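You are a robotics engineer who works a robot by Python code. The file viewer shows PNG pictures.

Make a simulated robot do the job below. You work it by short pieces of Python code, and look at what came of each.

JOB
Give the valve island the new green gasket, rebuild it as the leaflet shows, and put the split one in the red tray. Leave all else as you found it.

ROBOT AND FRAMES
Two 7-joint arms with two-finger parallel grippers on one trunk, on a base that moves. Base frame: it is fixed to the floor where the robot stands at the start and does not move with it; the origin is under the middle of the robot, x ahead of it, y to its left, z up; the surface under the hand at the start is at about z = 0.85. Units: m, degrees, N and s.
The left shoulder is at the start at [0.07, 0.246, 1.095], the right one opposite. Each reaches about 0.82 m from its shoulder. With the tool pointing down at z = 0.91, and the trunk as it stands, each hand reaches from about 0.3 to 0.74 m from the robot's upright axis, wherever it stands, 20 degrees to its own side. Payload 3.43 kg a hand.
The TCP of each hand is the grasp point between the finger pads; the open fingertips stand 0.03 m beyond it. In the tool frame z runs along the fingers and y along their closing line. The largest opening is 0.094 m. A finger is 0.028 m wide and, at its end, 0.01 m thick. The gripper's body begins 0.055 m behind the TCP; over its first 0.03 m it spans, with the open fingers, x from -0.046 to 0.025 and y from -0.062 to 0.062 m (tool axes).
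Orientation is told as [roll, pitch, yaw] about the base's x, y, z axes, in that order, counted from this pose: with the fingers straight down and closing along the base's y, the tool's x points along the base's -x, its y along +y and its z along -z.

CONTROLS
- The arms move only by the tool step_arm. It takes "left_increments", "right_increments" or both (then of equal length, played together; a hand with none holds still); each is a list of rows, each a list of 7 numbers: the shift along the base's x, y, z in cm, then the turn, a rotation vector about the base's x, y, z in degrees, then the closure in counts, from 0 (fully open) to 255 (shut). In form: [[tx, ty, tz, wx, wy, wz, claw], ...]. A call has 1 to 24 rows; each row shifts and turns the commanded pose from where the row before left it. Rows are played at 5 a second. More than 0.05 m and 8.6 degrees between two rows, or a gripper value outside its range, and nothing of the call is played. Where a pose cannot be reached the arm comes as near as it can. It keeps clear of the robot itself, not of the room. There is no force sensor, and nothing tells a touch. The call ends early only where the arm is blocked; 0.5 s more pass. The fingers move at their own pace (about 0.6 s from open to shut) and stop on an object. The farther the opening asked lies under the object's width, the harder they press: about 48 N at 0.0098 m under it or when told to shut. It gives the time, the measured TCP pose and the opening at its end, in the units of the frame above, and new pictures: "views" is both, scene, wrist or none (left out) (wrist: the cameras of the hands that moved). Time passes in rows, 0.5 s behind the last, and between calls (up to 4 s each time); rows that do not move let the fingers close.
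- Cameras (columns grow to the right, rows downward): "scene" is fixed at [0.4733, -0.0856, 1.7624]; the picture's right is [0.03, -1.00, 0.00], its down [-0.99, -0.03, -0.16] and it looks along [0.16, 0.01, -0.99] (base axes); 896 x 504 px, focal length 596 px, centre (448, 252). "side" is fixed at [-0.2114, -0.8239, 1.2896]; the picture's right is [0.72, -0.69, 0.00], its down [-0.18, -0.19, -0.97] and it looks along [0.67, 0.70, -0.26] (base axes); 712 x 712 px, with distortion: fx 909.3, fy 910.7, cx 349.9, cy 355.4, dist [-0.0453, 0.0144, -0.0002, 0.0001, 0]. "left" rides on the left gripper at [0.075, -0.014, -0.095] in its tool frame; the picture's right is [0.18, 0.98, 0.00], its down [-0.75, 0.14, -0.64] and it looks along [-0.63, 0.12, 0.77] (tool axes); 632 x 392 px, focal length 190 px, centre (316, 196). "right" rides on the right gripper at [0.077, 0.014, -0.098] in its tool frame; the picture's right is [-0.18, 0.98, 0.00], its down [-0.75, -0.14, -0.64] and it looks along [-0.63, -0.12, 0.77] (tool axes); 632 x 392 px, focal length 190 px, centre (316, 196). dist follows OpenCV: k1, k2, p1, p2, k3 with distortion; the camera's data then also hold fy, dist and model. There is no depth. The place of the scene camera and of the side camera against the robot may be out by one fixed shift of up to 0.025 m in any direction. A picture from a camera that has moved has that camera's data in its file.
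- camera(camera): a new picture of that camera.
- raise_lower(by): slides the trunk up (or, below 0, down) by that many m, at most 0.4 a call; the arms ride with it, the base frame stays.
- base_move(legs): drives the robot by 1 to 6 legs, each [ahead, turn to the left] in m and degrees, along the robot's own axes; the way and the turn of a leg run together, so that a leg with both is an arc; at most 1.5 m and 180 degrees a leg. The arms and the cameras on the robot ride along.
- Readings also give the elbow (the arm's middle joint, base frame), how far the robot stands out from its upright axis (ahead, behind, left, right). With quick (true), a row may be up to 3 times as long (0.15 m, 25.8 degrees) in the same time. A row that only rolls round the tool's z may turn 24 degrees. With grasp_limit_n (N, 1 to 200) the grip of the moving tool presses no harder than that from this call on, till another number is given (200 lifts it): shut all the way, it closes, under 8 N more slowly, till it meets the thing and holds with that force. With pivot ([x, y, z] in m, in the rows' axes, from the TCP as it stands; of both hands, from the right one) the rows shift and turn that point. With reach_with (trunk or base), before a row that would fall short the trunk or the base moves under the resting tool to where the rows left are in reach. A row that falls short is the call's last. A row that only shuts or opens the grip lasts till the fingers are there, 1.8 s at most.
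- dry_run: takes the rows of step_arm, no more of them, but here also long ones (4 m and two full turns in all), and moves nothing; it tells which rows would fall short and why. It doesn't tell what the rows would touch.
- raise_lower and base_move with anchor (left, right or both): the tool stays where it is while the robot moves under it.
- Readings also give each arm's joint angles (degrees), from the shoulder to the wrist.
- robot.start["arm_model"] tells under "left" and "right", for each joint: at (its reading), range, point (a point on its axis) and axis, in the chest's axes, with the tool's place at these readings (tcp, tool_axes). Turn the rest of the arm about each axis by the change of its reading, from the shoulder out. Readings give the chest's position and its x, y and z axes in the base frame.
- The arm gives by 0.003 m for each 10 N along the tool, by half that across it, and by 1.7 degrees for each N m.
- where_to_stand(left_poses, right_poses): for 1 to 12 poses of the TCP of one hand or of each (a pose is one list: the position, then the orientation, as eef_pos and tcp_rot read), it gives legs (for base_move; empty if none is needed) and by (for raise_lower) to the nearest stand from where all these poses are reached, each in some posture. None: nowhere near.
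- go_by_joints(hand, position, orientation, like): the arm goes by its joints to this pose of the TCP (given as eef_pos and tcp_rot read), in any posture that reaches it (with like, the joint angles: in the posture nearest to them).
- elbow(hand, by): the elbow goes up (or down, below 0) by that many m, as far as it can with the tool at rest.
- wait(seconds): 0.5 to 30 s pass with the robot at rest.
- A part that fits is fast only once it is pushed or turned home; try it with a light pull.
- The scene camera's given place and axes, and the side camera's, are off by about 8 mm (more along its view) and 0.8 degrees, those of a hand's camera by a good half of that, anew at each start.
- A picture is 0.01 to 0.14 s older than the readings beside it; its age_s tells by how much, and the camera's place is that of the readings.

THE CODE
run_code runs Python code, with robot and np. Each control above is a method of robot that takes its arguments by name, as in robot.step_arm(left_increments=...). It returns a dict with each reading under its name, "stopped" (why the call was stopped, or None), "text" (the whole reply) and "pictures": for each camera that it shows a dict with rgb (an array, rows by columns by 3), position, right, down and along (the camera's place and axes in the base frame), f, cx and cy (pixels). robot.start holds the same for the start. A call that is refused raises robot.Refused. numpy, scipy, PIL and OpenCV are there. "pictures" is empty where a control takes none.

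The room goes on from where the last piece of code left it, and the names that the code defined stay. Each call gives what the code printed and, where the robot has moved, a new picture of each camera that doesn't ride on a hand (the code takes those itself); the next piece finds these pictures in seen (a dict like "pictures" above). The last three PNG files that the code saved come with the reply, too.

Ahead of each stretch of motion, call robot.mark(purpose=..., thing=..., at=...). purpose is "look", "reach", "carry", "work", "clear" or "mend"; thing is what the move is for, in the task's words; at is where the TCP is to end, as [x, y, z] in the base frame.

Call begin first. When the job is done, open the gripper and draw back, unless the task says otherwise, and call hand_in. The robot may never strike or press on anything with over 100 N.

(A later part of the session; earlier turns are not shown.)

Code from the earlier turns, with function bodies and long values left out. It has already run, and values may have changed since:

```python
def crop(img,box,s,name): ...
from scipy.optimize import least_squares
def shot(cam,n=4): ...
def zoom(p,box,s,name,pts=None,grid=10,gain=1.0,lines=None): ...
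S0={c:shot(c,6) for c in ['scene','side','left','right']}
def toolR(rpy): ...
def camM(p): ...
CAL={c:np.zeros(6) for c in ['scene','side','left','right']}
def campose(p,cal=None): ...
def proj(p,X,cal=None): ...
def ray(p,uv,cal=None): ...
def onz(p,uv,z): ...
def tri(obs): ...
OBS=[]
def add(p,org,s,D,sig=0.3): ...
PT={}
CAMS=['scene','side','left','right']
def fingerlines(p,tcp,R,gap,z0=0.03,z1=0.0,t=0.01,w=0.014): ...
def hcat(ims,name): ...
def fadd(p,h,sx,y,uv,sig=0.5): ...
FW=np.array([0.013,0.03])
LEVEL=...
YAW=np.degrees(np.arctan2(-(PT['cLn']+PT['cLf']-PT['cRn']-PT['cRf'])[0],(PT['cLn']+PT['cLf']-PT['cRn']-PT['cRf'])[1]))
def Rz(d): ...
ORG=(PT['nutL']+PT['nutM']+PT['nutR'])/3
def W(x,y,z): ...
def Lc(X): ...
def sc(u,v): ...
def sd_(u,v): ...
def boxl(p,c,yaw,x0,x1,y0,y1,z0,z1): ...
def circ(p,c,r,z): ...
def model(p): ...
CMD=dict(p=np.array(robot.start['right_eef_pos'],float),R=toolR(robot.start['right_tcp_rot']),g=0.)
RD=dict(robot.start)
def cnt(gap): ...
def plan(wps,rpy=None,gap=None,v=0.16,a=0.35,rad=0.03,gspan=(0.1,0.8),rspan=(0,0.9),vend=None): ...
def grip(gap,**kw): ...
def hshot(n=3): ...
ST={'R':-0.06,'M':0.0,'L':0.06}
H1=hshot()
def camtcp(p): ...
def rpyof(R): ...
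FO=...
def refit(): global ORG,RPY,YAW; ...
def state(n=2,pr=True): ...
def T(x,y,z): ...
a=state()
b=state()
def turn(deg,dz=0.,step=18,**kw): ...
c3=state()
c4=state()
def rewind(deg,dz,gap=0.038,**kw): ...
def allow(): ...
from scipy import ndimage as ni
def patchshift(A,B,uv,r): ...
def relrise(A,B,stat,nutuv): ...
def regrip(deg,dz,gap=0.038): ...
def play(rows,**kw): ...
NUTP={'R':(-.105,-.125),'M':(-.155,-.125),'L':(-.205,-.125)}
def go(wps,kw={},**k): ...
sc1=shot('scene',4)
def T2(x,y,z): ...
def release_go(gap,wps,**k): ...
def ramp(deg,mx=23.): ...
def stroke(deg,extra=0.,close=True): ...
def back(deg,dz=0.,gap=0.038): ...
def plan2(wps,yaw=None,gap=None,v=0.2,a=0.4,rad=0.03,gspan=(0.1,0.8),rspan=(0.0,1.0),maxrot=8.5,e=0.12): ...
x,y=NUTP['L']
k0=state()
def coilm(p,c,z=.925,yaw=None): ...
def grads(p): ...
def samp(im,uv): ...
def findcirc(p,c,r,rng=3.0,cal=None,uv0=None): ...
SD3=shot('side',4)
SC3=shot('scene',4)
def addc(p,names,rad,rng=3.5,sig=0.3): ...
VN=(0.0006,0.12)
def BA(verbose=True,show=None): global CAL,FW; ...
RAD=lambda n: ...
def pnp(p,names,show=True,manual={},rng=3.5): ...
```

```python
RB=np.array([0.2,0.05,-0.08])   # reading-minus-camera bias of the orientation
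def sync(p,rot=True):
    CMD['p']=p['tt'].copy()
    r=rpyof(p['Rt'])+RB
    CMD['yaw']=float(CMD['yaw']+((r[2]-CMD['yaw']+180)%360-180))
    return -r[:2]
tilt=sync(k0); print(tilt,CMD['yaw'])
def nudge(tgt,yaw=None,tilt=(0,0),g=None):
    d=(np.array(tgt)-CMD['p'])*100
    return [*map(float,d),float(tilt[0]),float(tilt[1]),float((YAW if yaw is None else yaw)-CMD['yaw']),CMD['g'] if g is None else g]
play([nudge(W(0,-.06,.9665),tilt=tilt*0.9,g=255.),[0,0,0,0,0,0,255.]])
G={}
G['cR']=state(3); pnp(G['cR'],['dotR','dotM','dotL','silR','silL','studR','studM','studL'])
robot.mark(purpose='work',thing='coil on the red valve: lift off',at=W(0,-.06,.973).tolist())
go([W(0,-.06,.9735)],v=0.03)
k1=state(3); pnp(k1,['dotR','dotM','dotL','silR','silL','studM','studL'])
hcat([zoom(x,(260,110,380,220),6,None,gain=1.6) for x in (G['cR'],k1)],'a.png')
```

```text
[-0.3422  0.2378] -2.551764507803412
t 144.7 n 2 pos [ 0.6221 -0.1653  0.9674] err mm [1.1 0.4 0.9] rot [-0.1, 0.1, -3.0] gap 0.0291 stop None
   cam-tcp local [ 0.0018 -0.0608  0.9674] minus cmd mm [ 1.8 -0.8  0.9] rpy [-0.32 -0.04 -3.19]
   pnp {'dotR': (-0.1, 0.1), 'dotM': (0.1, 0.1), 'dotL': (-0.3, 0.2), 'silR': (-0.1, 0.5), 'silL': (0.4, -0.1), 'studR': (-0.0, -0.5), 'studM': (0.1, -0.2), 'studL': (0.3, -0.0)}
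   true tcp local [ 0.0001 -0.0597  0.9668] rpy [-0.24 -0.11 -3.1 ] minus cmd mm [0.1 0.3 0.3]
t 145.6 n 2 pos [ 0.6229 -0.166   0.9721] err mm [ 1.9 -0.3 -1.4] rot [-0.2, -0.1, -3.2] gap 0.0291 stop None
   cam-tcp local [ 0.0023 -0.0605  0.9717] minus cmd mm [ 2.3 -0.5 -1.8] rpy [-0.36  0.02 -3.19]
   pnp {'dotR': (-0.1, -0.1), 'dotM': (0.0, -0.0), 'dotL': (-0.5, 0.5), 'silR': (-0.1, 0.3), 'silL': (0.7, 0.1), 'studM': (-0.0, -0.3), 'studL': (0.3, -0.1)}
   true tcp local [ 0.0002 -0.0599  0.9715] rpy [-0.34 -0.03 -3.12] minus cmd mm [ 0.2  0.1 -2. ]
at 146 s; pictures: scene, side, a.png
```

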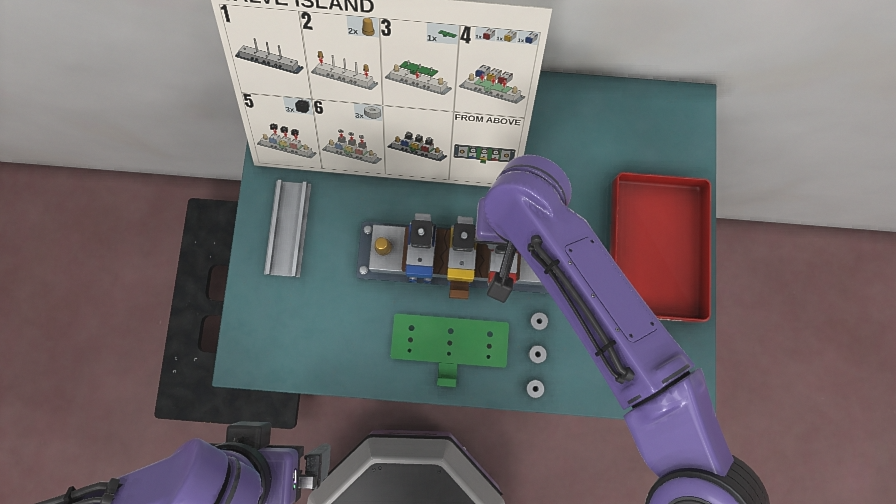

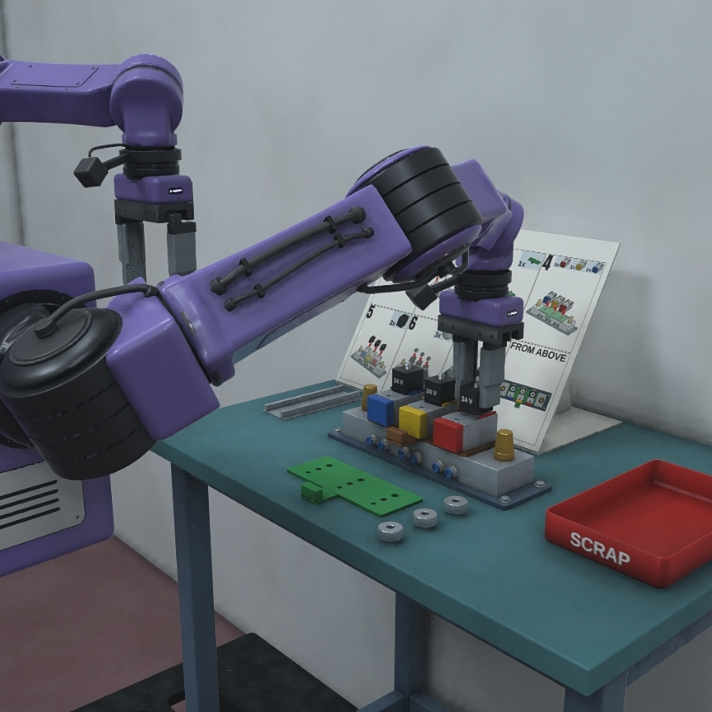

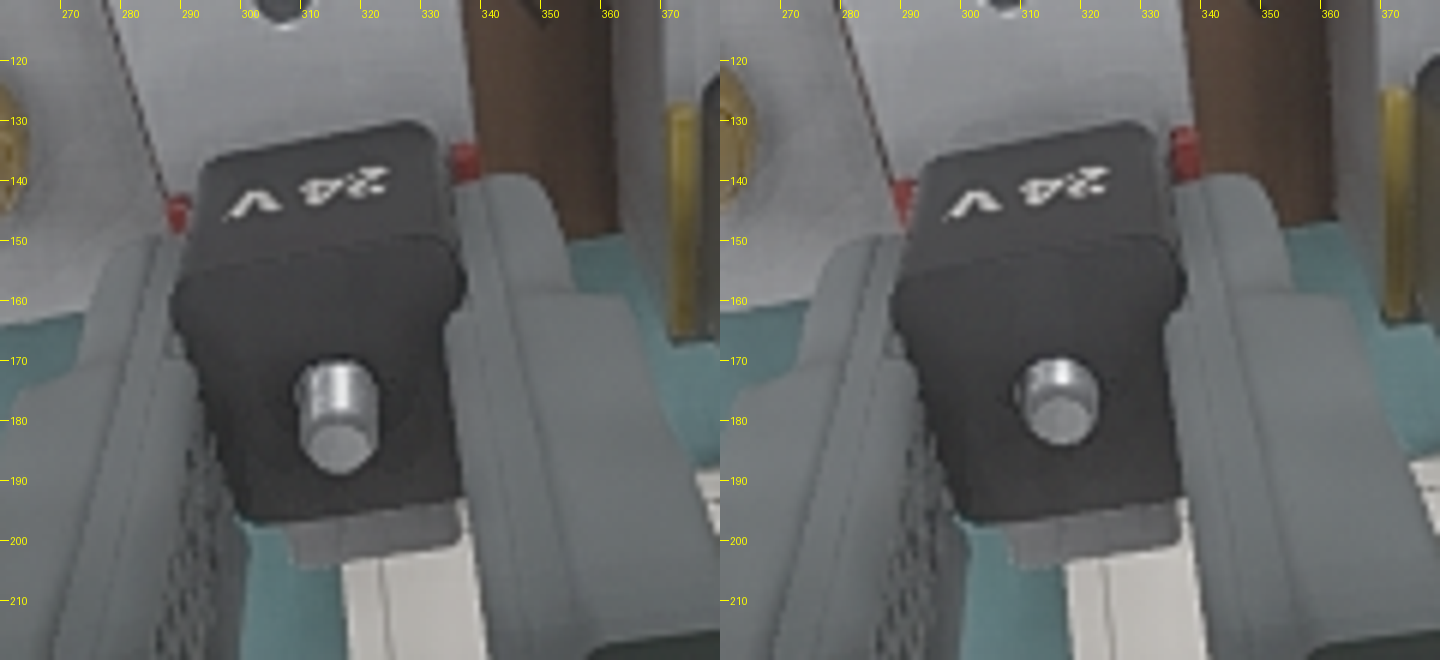

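```python
COILP={'R':(-.100,-.181),'M':(-.152,-.181),'L':(-.204,-.181)}
x,y=COILP['R']
robot.mark(purpose='carry',thing='coil of the red valve, to the table',at=W(x,y,.890).tolist())
go([W(0,-.06,1.042),W(x,y,1.02),W(x,y,.8895)],rad=[0.028,0.07],v=0.18,a=0.3)
PK={}; PK['cR']=state(3)
robot.mark(purpose='reach',thing='coil on the yellow valve',at=W(0,0,.9665).tolist())
release_go(0.045,[W(x,y,1.025),W(0,0,1.025),W(0,0,.9665)],rad=[0.07,0.03])
k0=state(); pnp(k0,['dotR','dotM','dotL','silR','silL','studR','studM','studL'])
hcat([zoom(x,(260,110,380,220),6,None,gain=1.6) for x in (PK['cR'],k0)],'a.png')
```

```text
t 148.3 n 12 pos [ 0.5156 -0.2817  0.8892] err mm [ 0.5 -0.1 -0.3] rot [-0.3, 0.1, -3.2] gap 0.0291 stop None
   cam-tcp local [-0.0987 -0.1812  0.8896] minus cmd mm [ 1.3 -0.2  0.1] rpy [-0.4   0.15 -3.14]
t 151.6 n 13 pos [ 0.6234 -0.1066  0.9675] err mm [-0.6 -0.8  1. ] rot [-0.3, 0.1, -3.2] gap 0.0451 stop None
   cam-tcp local [ 0.0007 -0.0003  0.9653] minus cmd mm [ 0.7 -0.3 -1.2] rpy [-0.34  0.26 -3.21]
   pnp {'dotR': (0.1, -0.2), 'dotM': (0.1, 0.0), 'dotL': (-0.1, -0.1), 'silR': (0.5, 0.3), 'silL': (-0.1, 0.1), 'studR': (-0.3, 0.1), 'studM': (0.1, 0.5), 'studL': (0.0, -0.5)}
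   true tcp local [-0.0009  0.0003  0.9666] rpy [-0.39  0.26 -3.1 ] minus cmd mm [-0.9  0.3  0.1]
at 152 s; pictures: scene, side, a.png
```

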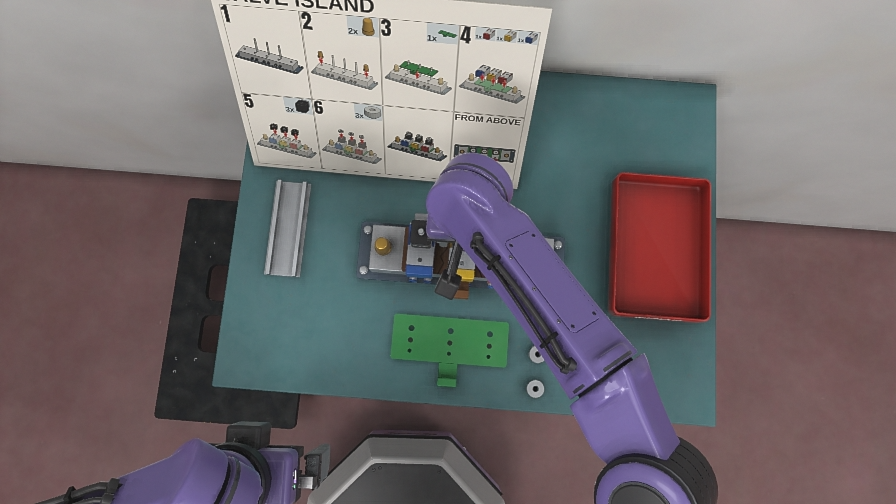

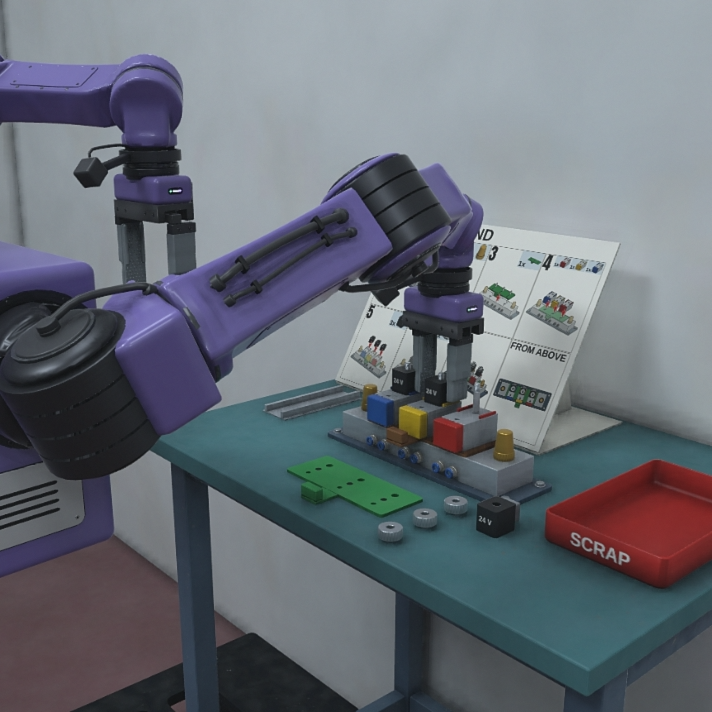

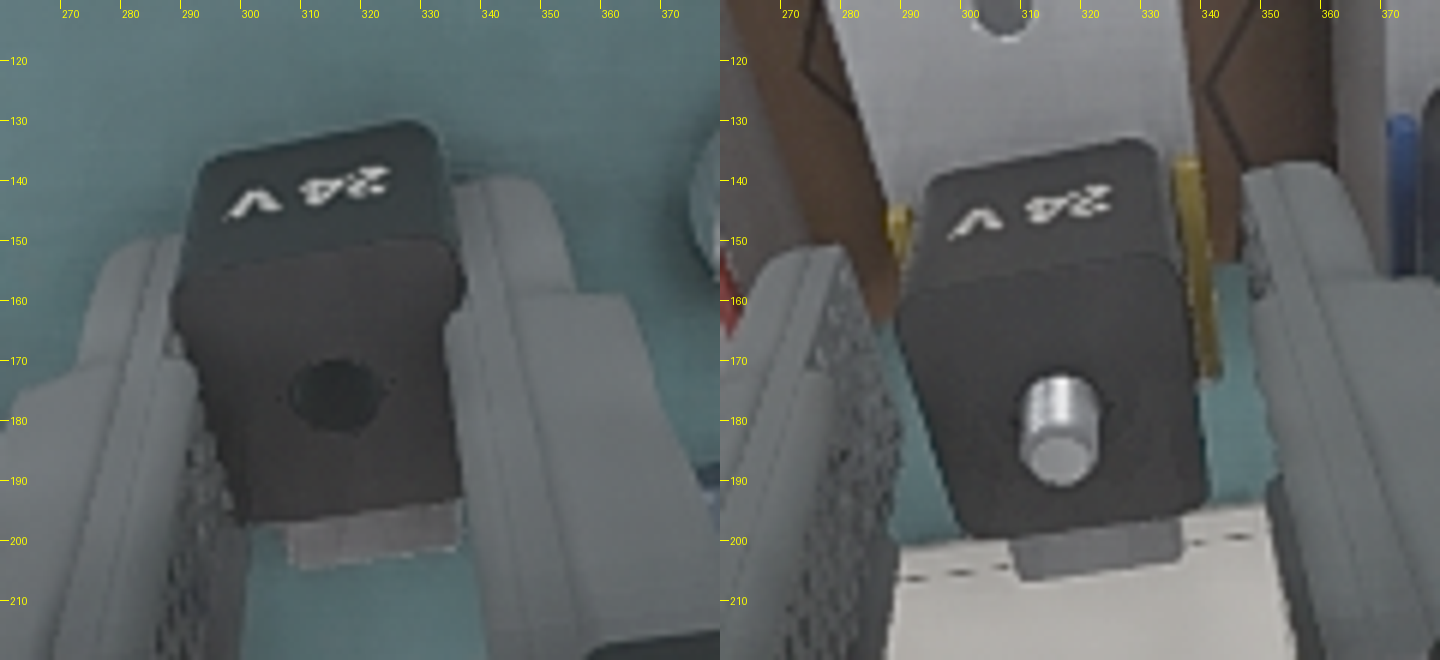

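```python
def close_at(p,tgt,full=True):
    tilt=sync(p)
    play([nudge(tgt,tilt=tilt*0.6,g=255.),[0,0,0,0,0,0,255.]])
def close_simple(): play([[0,0,0,0,0,0,255.]])
ALLS=['silR','silL','studR','studM','studL']
close_simple()
G['cM']=state(3); pnp(G['cM'],['dotR','dotM','dotL']+ALLS)
x,y=COILP['M']
robot.mark(purpose='carry',thing='coil of the yellow valve, to the table',at=W(x,y,.890).tolist())
go([W(0,0,1.042),W(x,y,1.025),W(x,y,.8885)],rad=[0.028,0.07],v=0.18,a=0.3)
PK['cM']=state(3)
robot.mark(purpose='reach',thing='coil on the blue valve',at=W(0,.06,.9665).tolist())
release_go(0.045,[W(x,y,1.025),W(0.0005,.06,1.025),W(0.0005,.06,.9665)],rad=[0.07,0.03])
k0=state(); pnp(k0,['dotR','dotM','dotL']+ALLS)
hcat([zoom(x,(260,110,380,220),6,None,gain=1.6) for x in (PK['cM'],k0)],'a.png')
```

```text
t 152.6 n 1 pos [ 0.6236 -0.107   0.9675] err mm [-0.4 -1.2  1. ] rot [-0.3, 0.1, -3.2] gap 0.0289 stop None
   cam-tcp local [ 0.0009 -0.0008  0.9654] minus cmd mm [ 0.9 -0.8 -1.1] rpy [-0.32  0.22 -3.21]
   pnp {'dotR': (-0.1, 0.2), 'dotM': (-0.0, 0.1), 'dotL': (-0.2, 0.2), 'silR': (-0.1, 0.5), 'silL': (0.5, -0.2), 'studR': (-0.1, -0.3), 'studM': (0.1, -0.2), 'studL': (0.2, -0.1)}
   true tcp local [-0.0007 -0.0002  0.9663] rpy [-0.33  0.21 -3.14] minus cmd mm [-0.7 -0.2 -0.2]
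t 156.1 n 15 pos [ 0.4627 -0.2779  0.8884] err mm [-0.5  1.1 -0.1] rot [-0.3, 0.0, -3.2] gap 0.0289 stop None
   cam-tcp local [-0.1518 -0.1803  0.8881] minus cmd mm [ 0.2  0.7 -0.4] rpy [-0.41  0.17 -3.03]
t 159.8 n 15 pos [ 0.6288 -0.0457  0.9668] err mm [1.3 0.2 0.3] rot [-0.2, 0.2, -3.0] gap 0.0449 stop None
   cam-tcp local [0.0017 0.0602 0.9664] minus cmd mm [ 1.2  0.2 -0.1] rpy [-0.29  0.25 -3.07]
   pnp {'dotR': (-0.1, 0.2), 'dotM': (0.2, 0.0), 'dotL': (-0.1, -0.1), 'silR': (-0.2, 0.5), 'silL': (-0.1, -0.0), 'studR': (-0.1, -0.5), 'studM': (-0.1, -0.5), 'studL': (0.4, 0.8)}
   true tcp local [0.0004 0.0606 0.9666] rpy [-0.3   0.28 -3.16] minus cmd mm [-0.1  0.6  0.1]
at 160 s; pictures: scene, side, a.png
```

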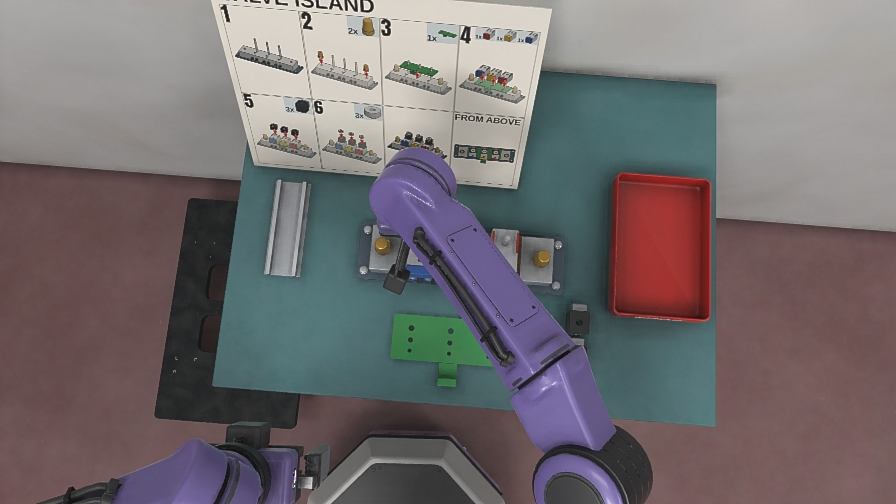

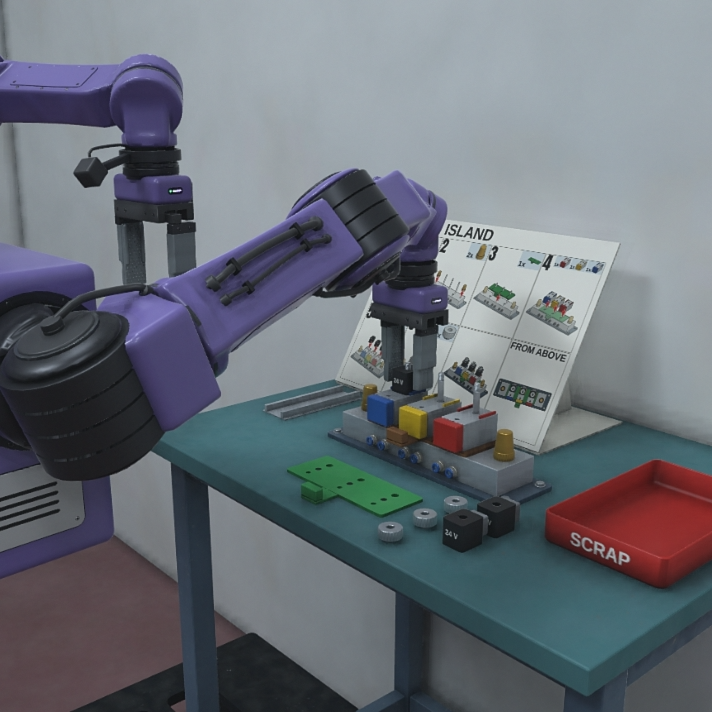

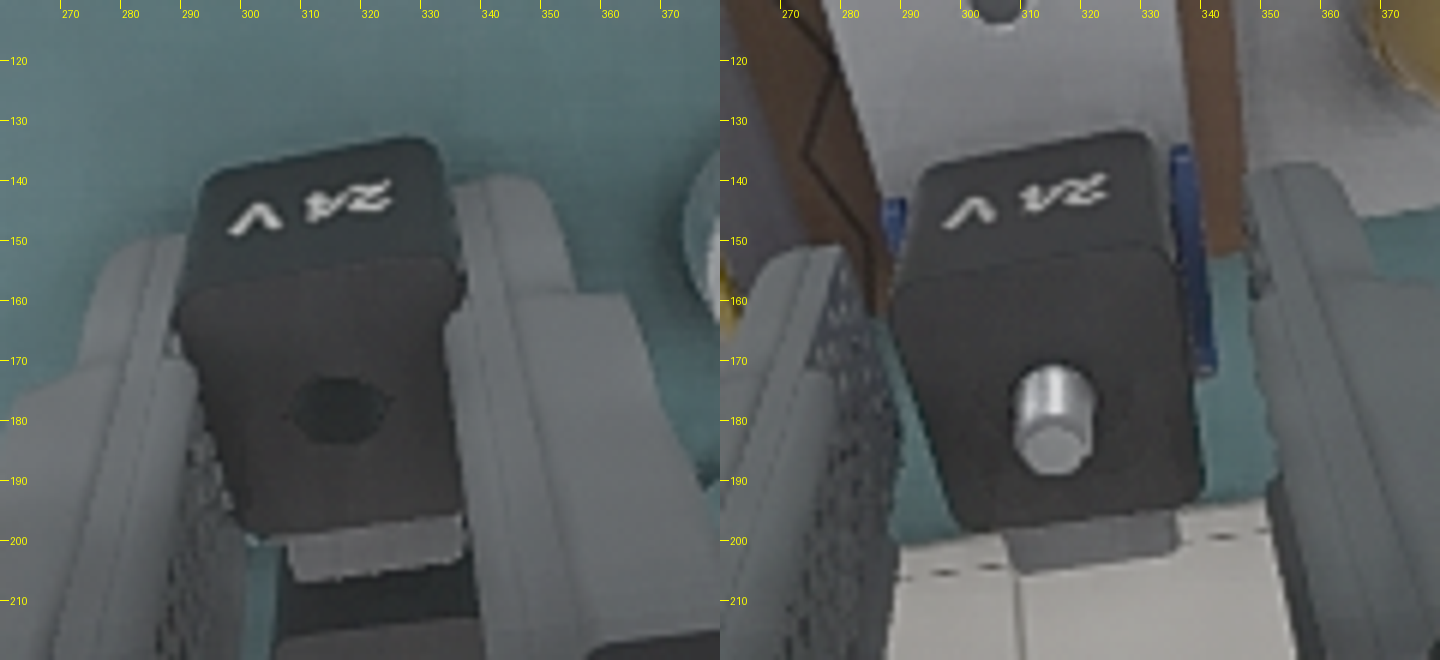

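```python
close_simple()
G['cL']=state(3); pnp(G['cL'],['dotR','dotM','dotL']+ALLS)
x,y=COILP['L']
robot.mark(purpose='carry',thing='coil of the blue valve, to the table',at=W(x,y,.889).tolist())
go([W(0.0005,.06,1.042),W(x,y,1.025),W(x,y,.8885)],rad=[0.028,0.07],v=0.18,a=0.3)
PK['cL']=state(3)
s=shot('side',3); sc2=shot('scene',3)
Ls=[]
for k in 'RML': Ls+=coilm(s,W(*COILP[k],0),.8495)
u,v=proj(s,W(*COILP['M'],.87))[0]
zoom(s,(int(u)-75,int(v)-55,int(u)+75,int(v)+50),9,'a.png',gain=1.5,lines=Ls)
```

```text
t 160.8 n 1 pos [ 0.6286 -0.046   0.9672] err mm [ 1.1 -0.1  0.7] rot [-0.2, 0.2, -3.2] gap 0.0291 stop None
   cam-tcp local [0.0015 0.0598 0.9668] minus cmd mm [ 1.  -0.2  0.3] rpy [-0.32  0.25 -3.09]
   pnp {'dotR': (-0.1, 0.2), 'dotM': (0.1, -0.0), 'dotL': (-0.0, 0.3), 'silR': (-0.0, 0.6), 'silL': (0.4, 0.1), 'studR': (-0.2, -0.3), 'studM': (-0.0, -0.2), 'studL': (0.2, -0.1)}
   true tcp local [0.0002 0.0602 0.9668] rpy [-0.37  0.25 -3.16] minus cmd mm [-0.3  0.2  0.3]
t 164.5 n 17 pos [ 0.4116 -0.2761  0.8893] err mm [0.4 0.3 0.8] rot [-0.2, 0.2, -3.2] gap 0.0291 stop None
   cam-tcp local [-0.2017 -0.1803  0.8885] minus cmd mm [2.3 0.7 0. ] rpy [-0.43  0.13 -3.15]
at 165 s; pictures: scene, side, a.png
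```

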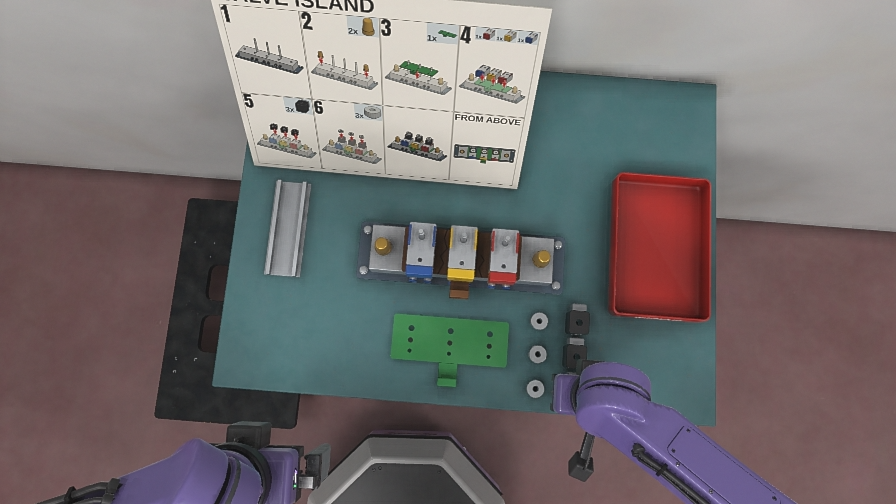

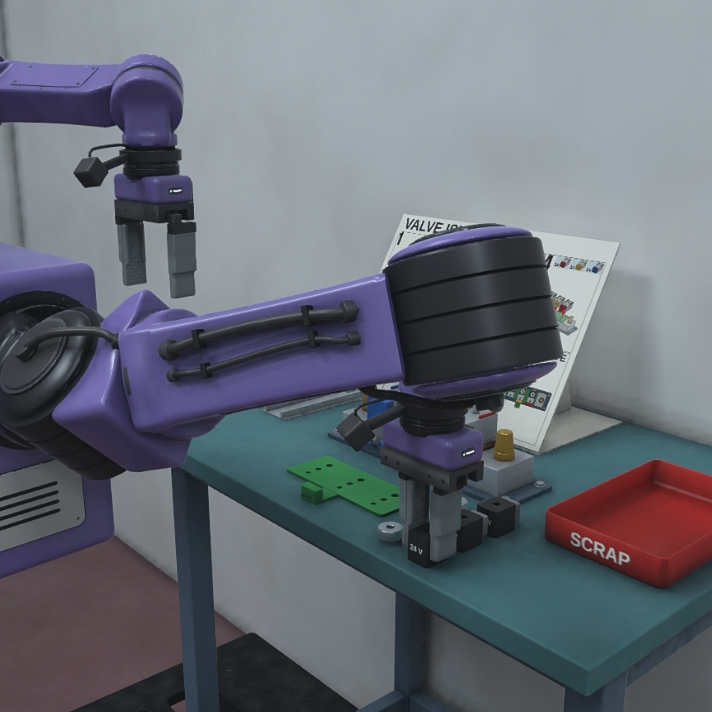

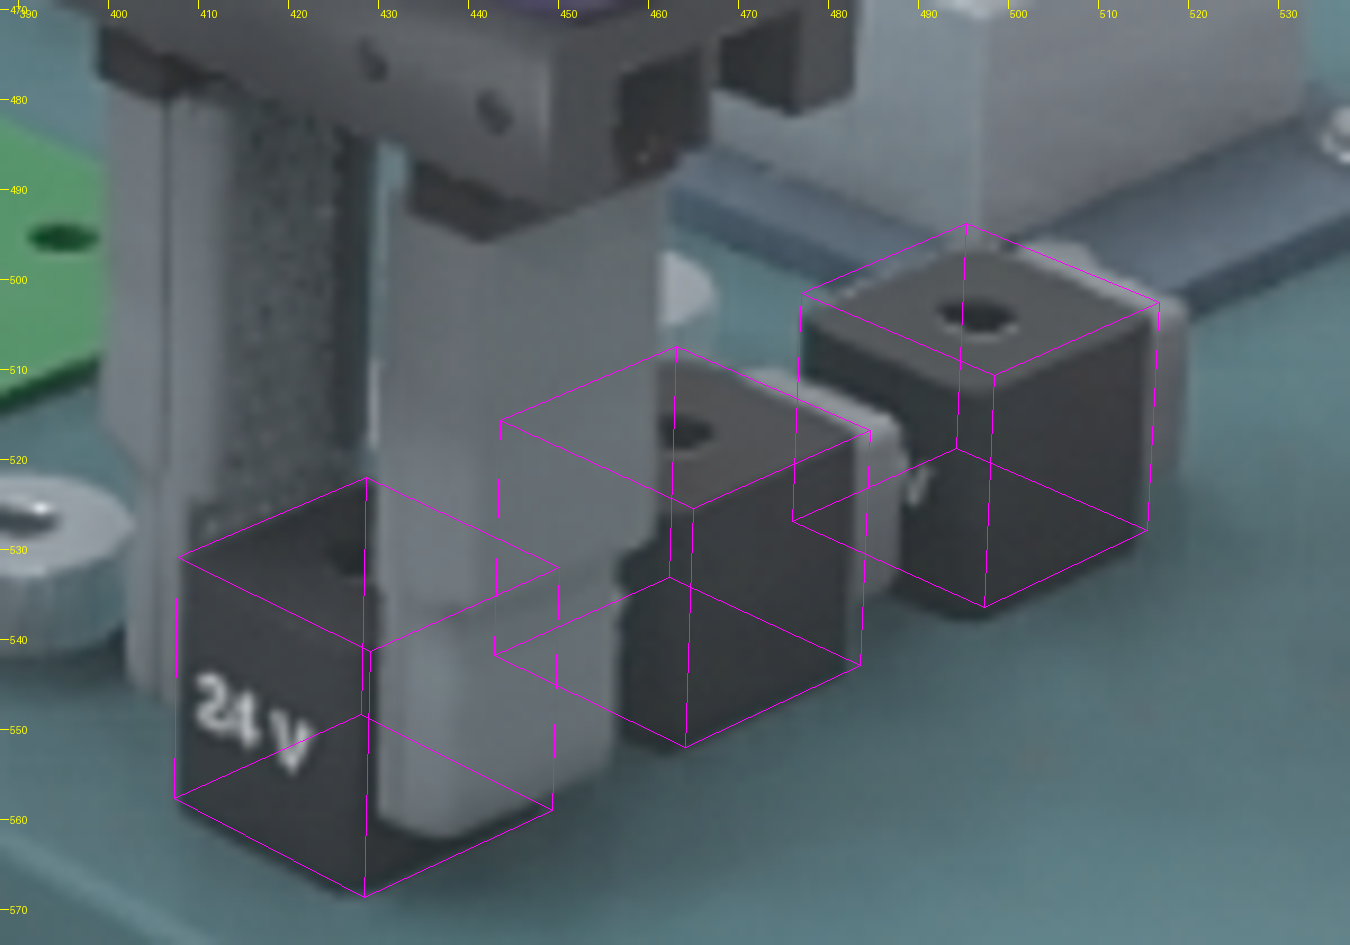

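```python
VX=-0.018
robot.mark(purpose='reach',thing='red valve',at=W(VX,-.06,.932).tolist())
release_go(0.045,[W(x,y,1.015),W(VX+.0003,-.0602,1.02),W(VX+.0003,-.0602,.932)],rad=[0.08,0.025],gap2=0.050,yaw=YAW+0.2)
k0=state(); pnp(k0,['dotR','dotM','dotL']+ALLS)
zoom(k0,(200,70,480,250),5,'a.png',gain=1.3)
```

```text
t 168.1 n 14 pos [ 0.6016 -0.1664  0.9299] err mm [-1.7 -1.4 -2.1] rot [0.0, 0.3, -2.9] gap 0.0498 stop None
   cam-tcp local [-0.0183 -0.0613  0.9302] minus cmd mm [-0.6 -1.1 -1.8] rpy [-0.36  0.33 -2.94]
   pnp {'dotR': (0.1, 0.0), 'dotM': (0.1, -0.2), 'dotL': (-0.1, -0.2), 'silR': (-0.4, 0.2), 'studL': (-0.1, 0.3)}
   true tcp local [-0.019  -0.0607  0.9307] rpy [-0.34  0.36 -2.96] minus cmd mm [-1.3 -0.5 -1.3]
at 168 s; pictures: scene, side, a.png
```

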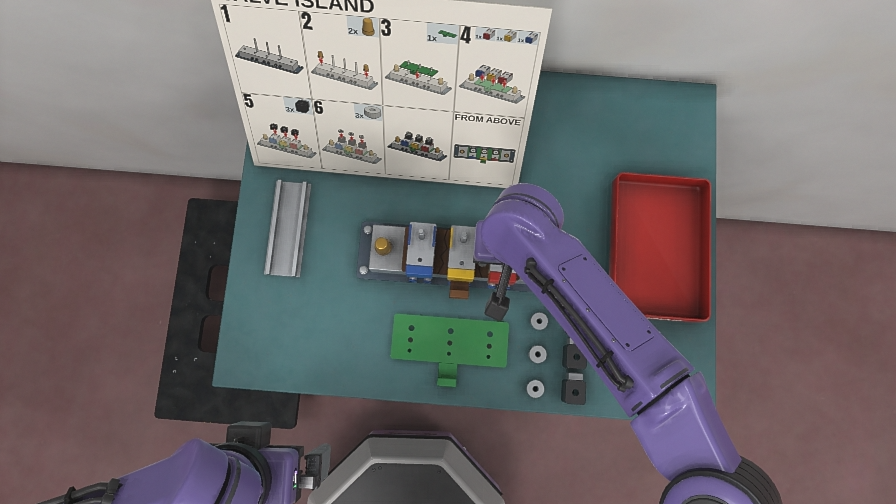

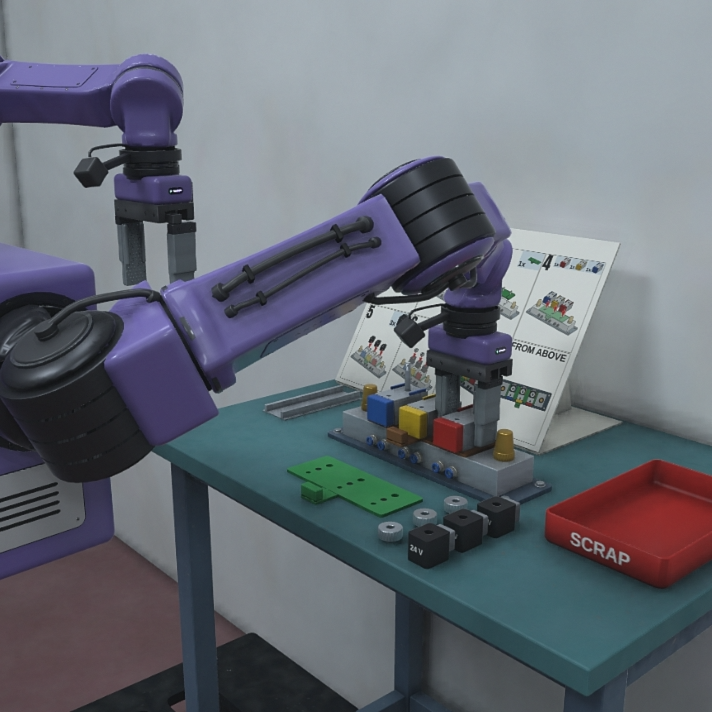

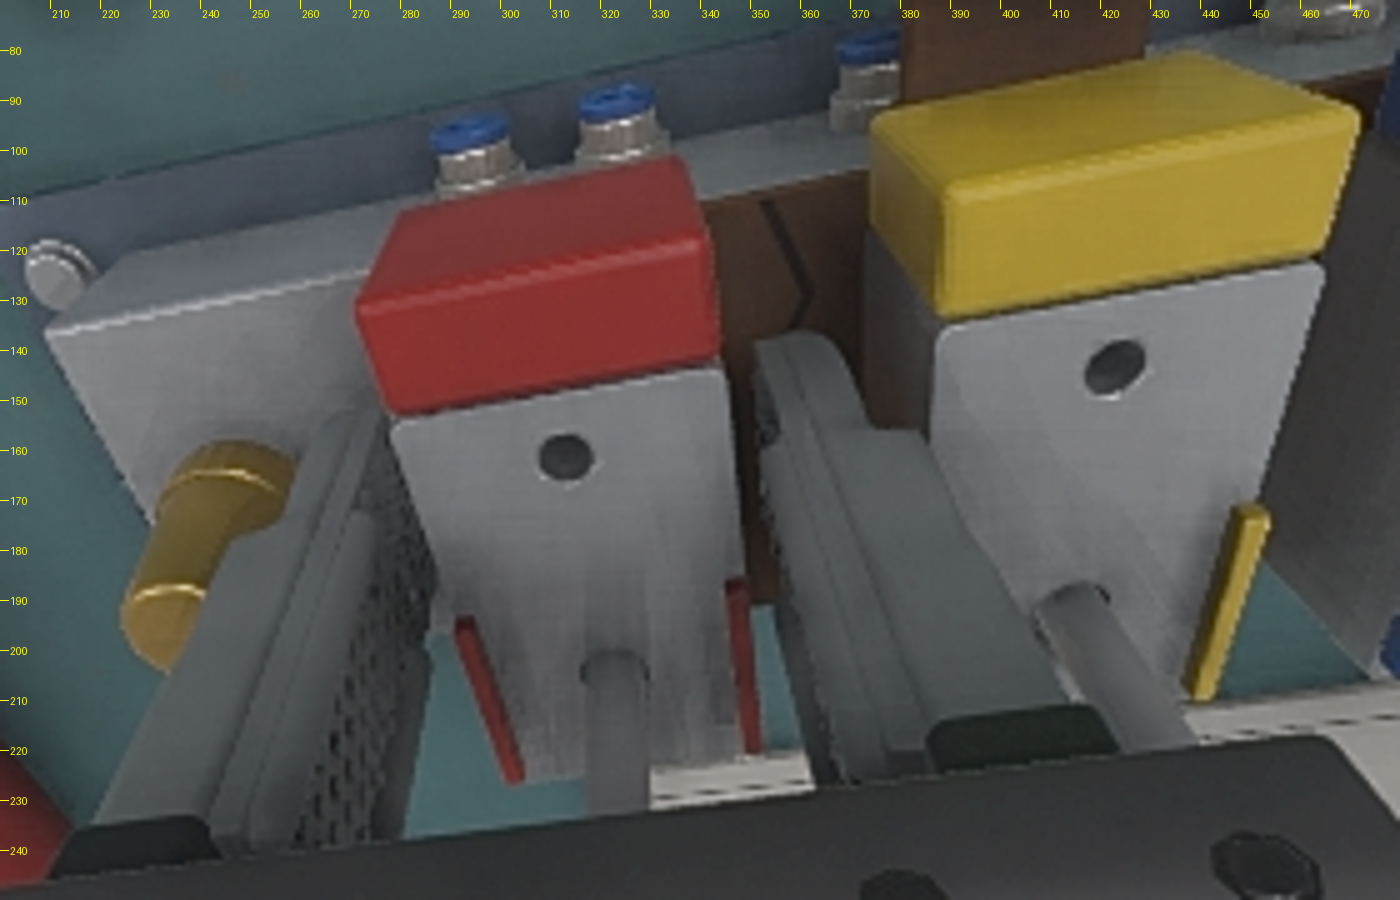

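```python
tilt=sync(k0); print(tilt)
play([nudge(W(-.019,-.060,.9307),tilt=tilt*0.8,g=255.),[0,0,0,0,0,0,255.]])
G['vR']=state(3); pnp(G['vR'],['dotR','dotM','dotL','silR','silL','studL'])
robot.mark(purpose='work',thing='red valve: lift off its stud',at=W(-.019,-.06,.94).tolist())
go([W(-.019,-.06,.940)],v=0.04)
k1=state(3); pnp(k1,['dotM','dotL','silR','silL','studL'])
hcat([zoom(x,(250,90,390,240),5,None,gain=1.3) for x in (G['vR'],k1)],'a.png')
```

```text
[ 0.1383 -0.4103]
t 169.0 n 2 pos [ 0.6023 -0.1646  0.9316] err mm [0.3 0.2 0.9] rot [-0.2, -0.3, -2.7] gap 0.0417 stop None
   cam-tcp local [-0.0171 -0.0602  0.9302] minus cmd mm [ 1.9 -0.2 -0.5] rpy [-0.36 -0.28 -2.37]
   pnp {'dotR': (-0.0, 0.0), 'dotM': (0.2, -0.6), 'dotL': (0.1, -0.3), 'silR': (0.2, 1.4), 'studL': (-0.2, 0.5)}
   true tcp local [-0.0186 -0.0595  0.9303] rpy [-0.3  -0.1  -2.37] minus cmd mm [ 0.4  0.5 -0.4]
t 170.0 n 2 pos [ 0.603  -0.1651  0.9396] err mm [ 1.  -0.3 -0.4] rot [-0.1, -0.2, -2.7] gap 0.0416 stop None
   cam-tcp local [-0.0183 -0.0596  0.9399] minus cmd mm [ 0.7  0.4 -0.1] rpy [-0.35 -0.19 -2.4 ]
   pnp {'dotM': (-0.0, -0.2), 'dotL': (-0.1, -0.1), 'silR': (0.6, 0.8), 'silL': (-0.0, 0.6), 'studL': (0.1, 0.1)}
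   true tcp local [-0.0181 -0.059   0.9399] rpy [-0.35 -0.23 -2.34] minus cmd mm [ 0.9  1.  -0.1]
at 170 s; pictures: scene, side, a.png
```

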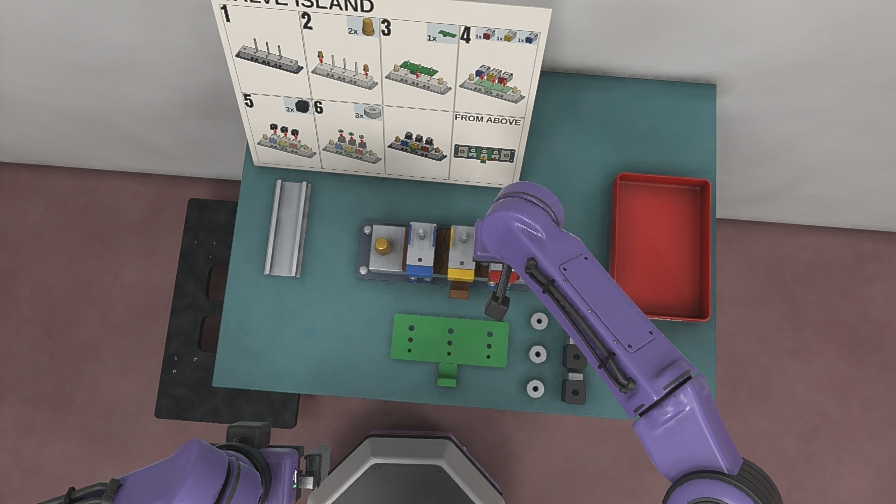

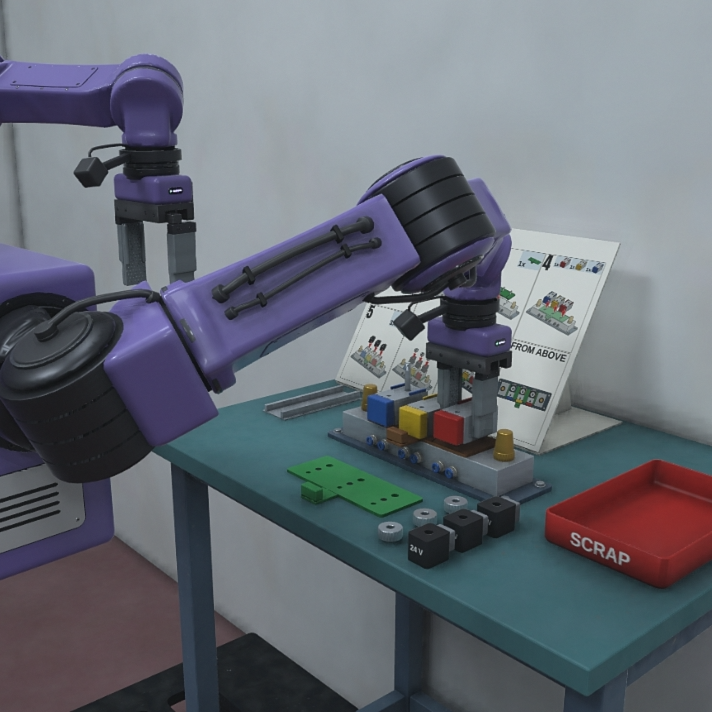

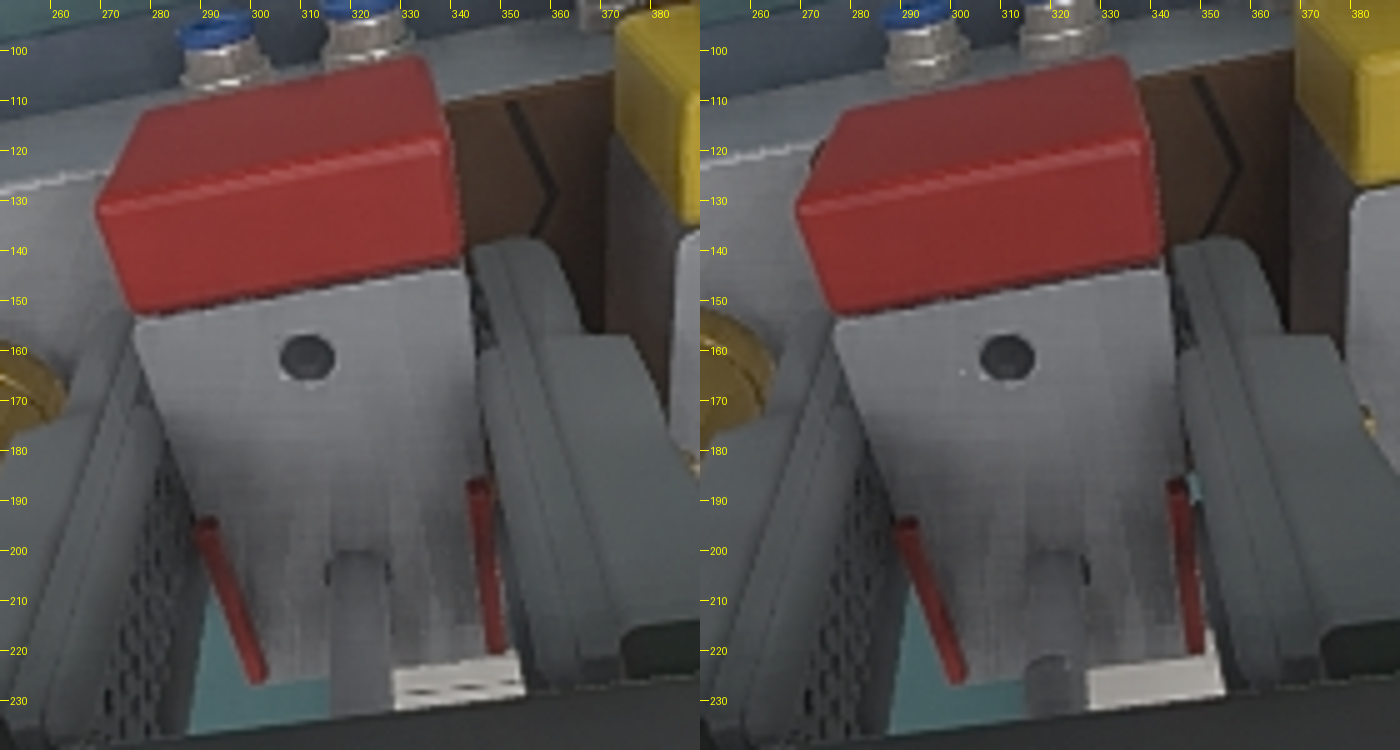

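```python
VALP={'R':(-.148,-.357),'M':(-.148,-.299),'L':(-.148,-.241)}
x,y=VALP['R']
robot.mark(purpose='carry',thing='red valve, to the table',at=W(x,y,.886).tolist())
rows=plan2([W(-.0193,-.0605,1.045),W(x,y,1.02),W(x,y,.8850)],rad=[0.03,0.08],v=0.17,a=0.25)
play(rows)
PK['vR']=state(3)
s=shot('side',3)
def valvem(p,c,z,yaw=None): return boxl(p,c,YAW if yaw is None else yaw,-.055,.018,-.019,.019,z,z+.0345)
u,v=proj(s,W(x,y,.87))[0]
hcat([zoom(s,(int(u)-60,int(v)-55,int(u)+60,int(v)+50),7,None,gain=1.5,lines=valvem(s,W(x+.0186,y,0),.847)),zoom(PK['vR'],(250,90,390,240),4.5,None,gain=1.3)],'a.png')
sc3=shot('scene',3); zoom(sc3,(430,205,570,305),9,'b.png',gain=1.3)
```

```text
t 174.2 n 19 pos [ 0.4604 -0.4558  0.8872] err mm [ 2.  -0.8  2.2] rot [-0.2, -0.3, -2.7] gap 0.0414 stop None
   cam-tcp local [-0.146  -0.3579  0.8872] minus cmd mm [ 2.  -0.9  2.2] rpy [-0.35 -0.14 -2.31]
at 174 s; pictures: scene, side, a.png, b.png
```

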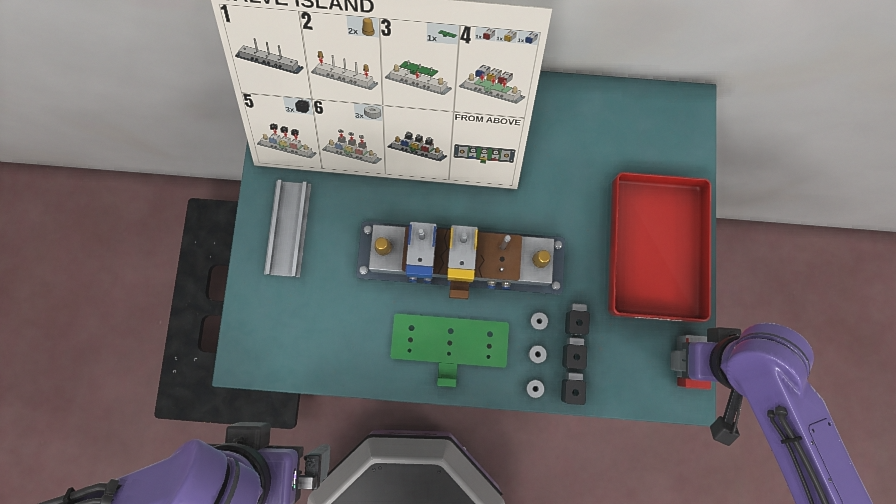

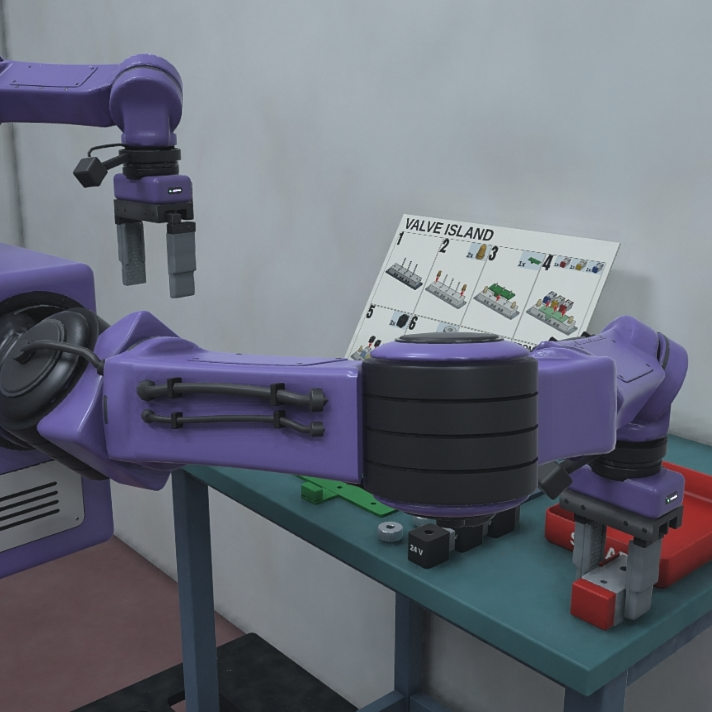

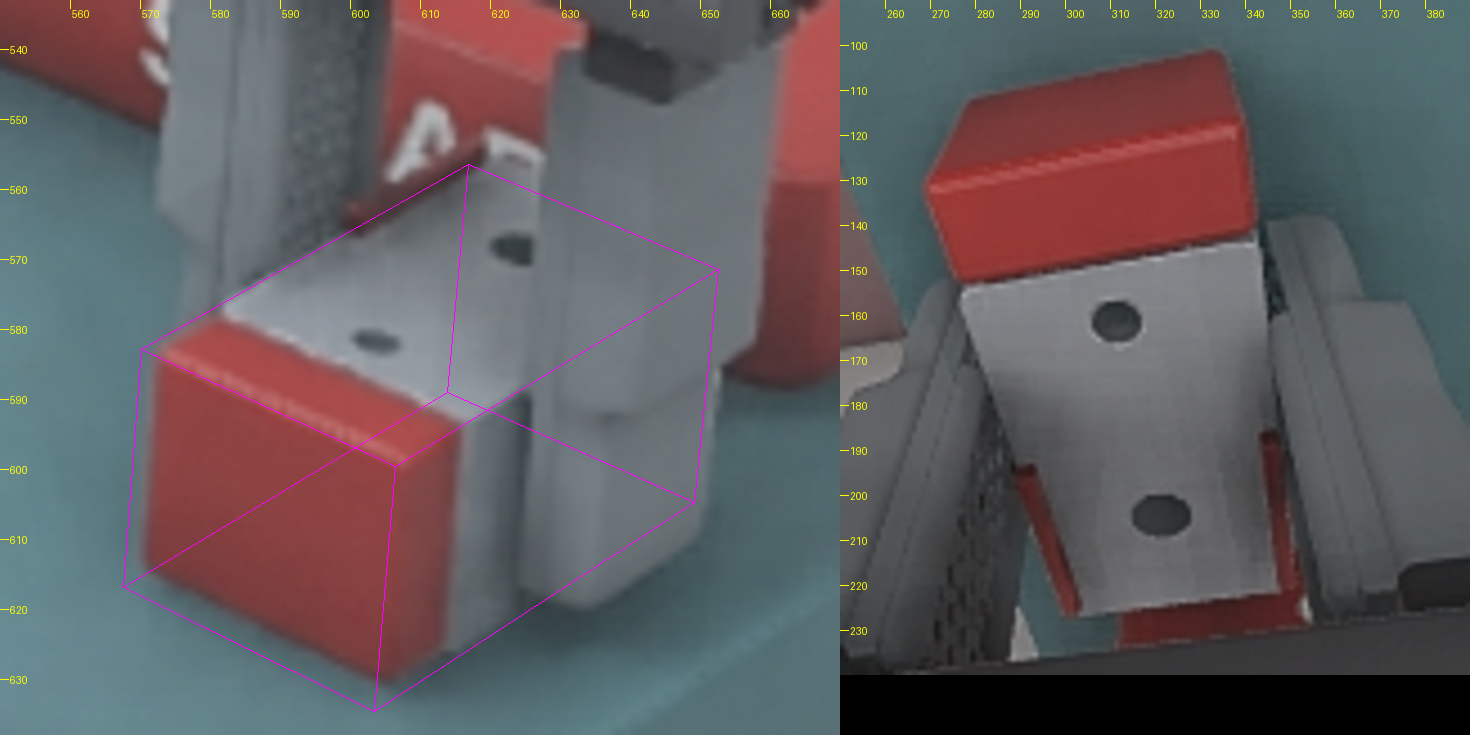

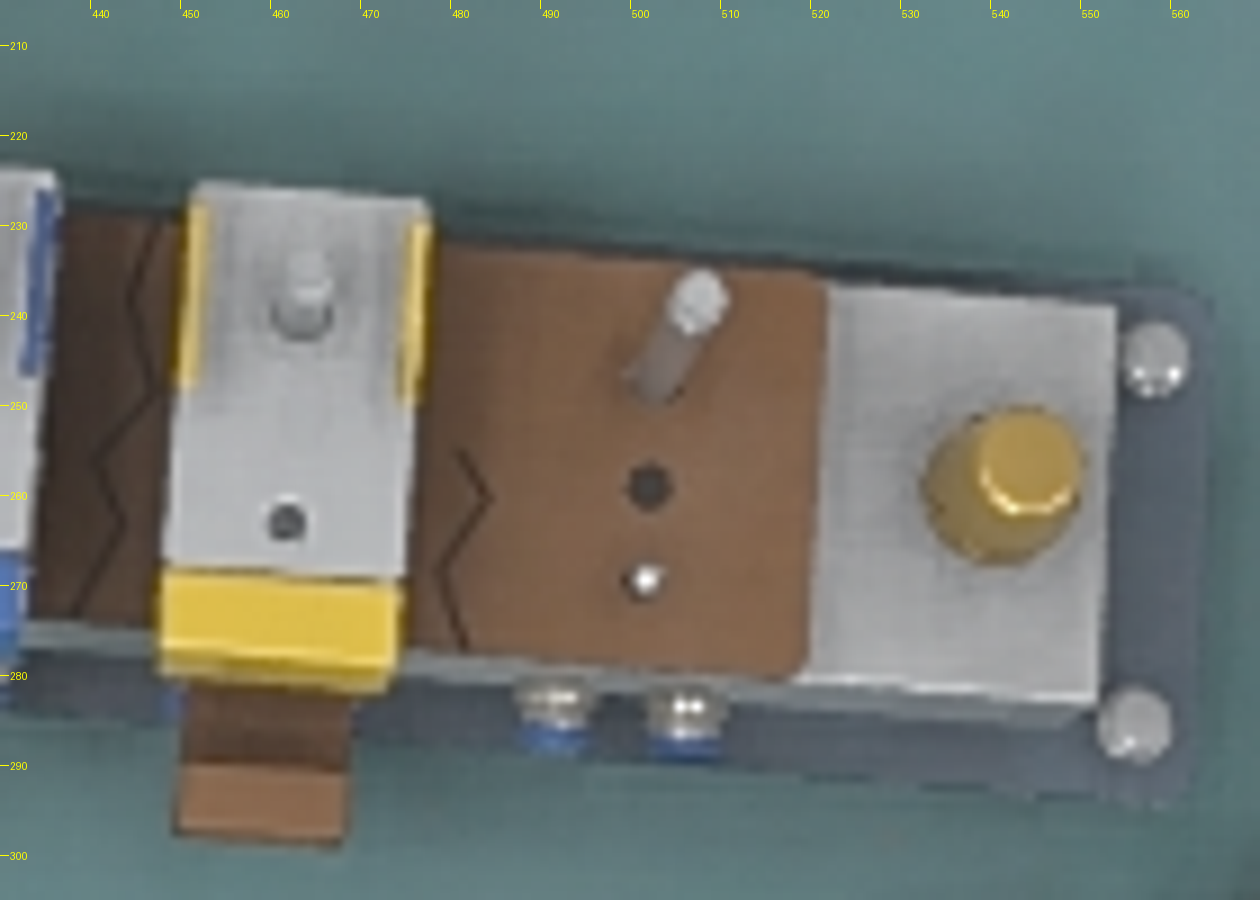

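```python
robot.mark(purpose='reach',thing='yellow valve',at=W(VX,0,.940).tolist())
release_go(0.052,[W(x,y,1.015),W(VX-.0005,-.0006,1.025),W(VX-.0005,-.0006,.940)],rad=[0.08,0.025],gap2=0.050,yaw=YAW-0.3)
k0=state(); pnp(k0,['dotM','dotL','silR','silL','studL','studR'])
zoom(k0,(160,60,480,250),4.5,'a.png',gain=1.3)
```

```text
t 178.6 n 18 pos [ 0.6071 -0.1054  0.941 ] err mm [1.6 0.1 1. ] rot [0.2, -0.2, -2.6] gap 0.0504 stop None
   cam-tcp local [-0.0173 -0.0018  0.9404] minus cmd mm [ 1.2 -1.2  0.4] rpy [-0.03 -0.18 -2.47]
   pnp {'dotM': (0.3, -0.2), 'dotL': (-0.1, -0.1), 'silR': (-0.2, 0.2), 'silL': (-0.1, 0.2), 'studL': (0.0, 2.3)}
   true tcp local [-0.0176 -0.0004  0.9408] rpy [-0.01 -0.18 -2.5 ] minus cmd mm [0.9 0.2 0.8]
at 179 s; pictures: scene, side, a.png
```

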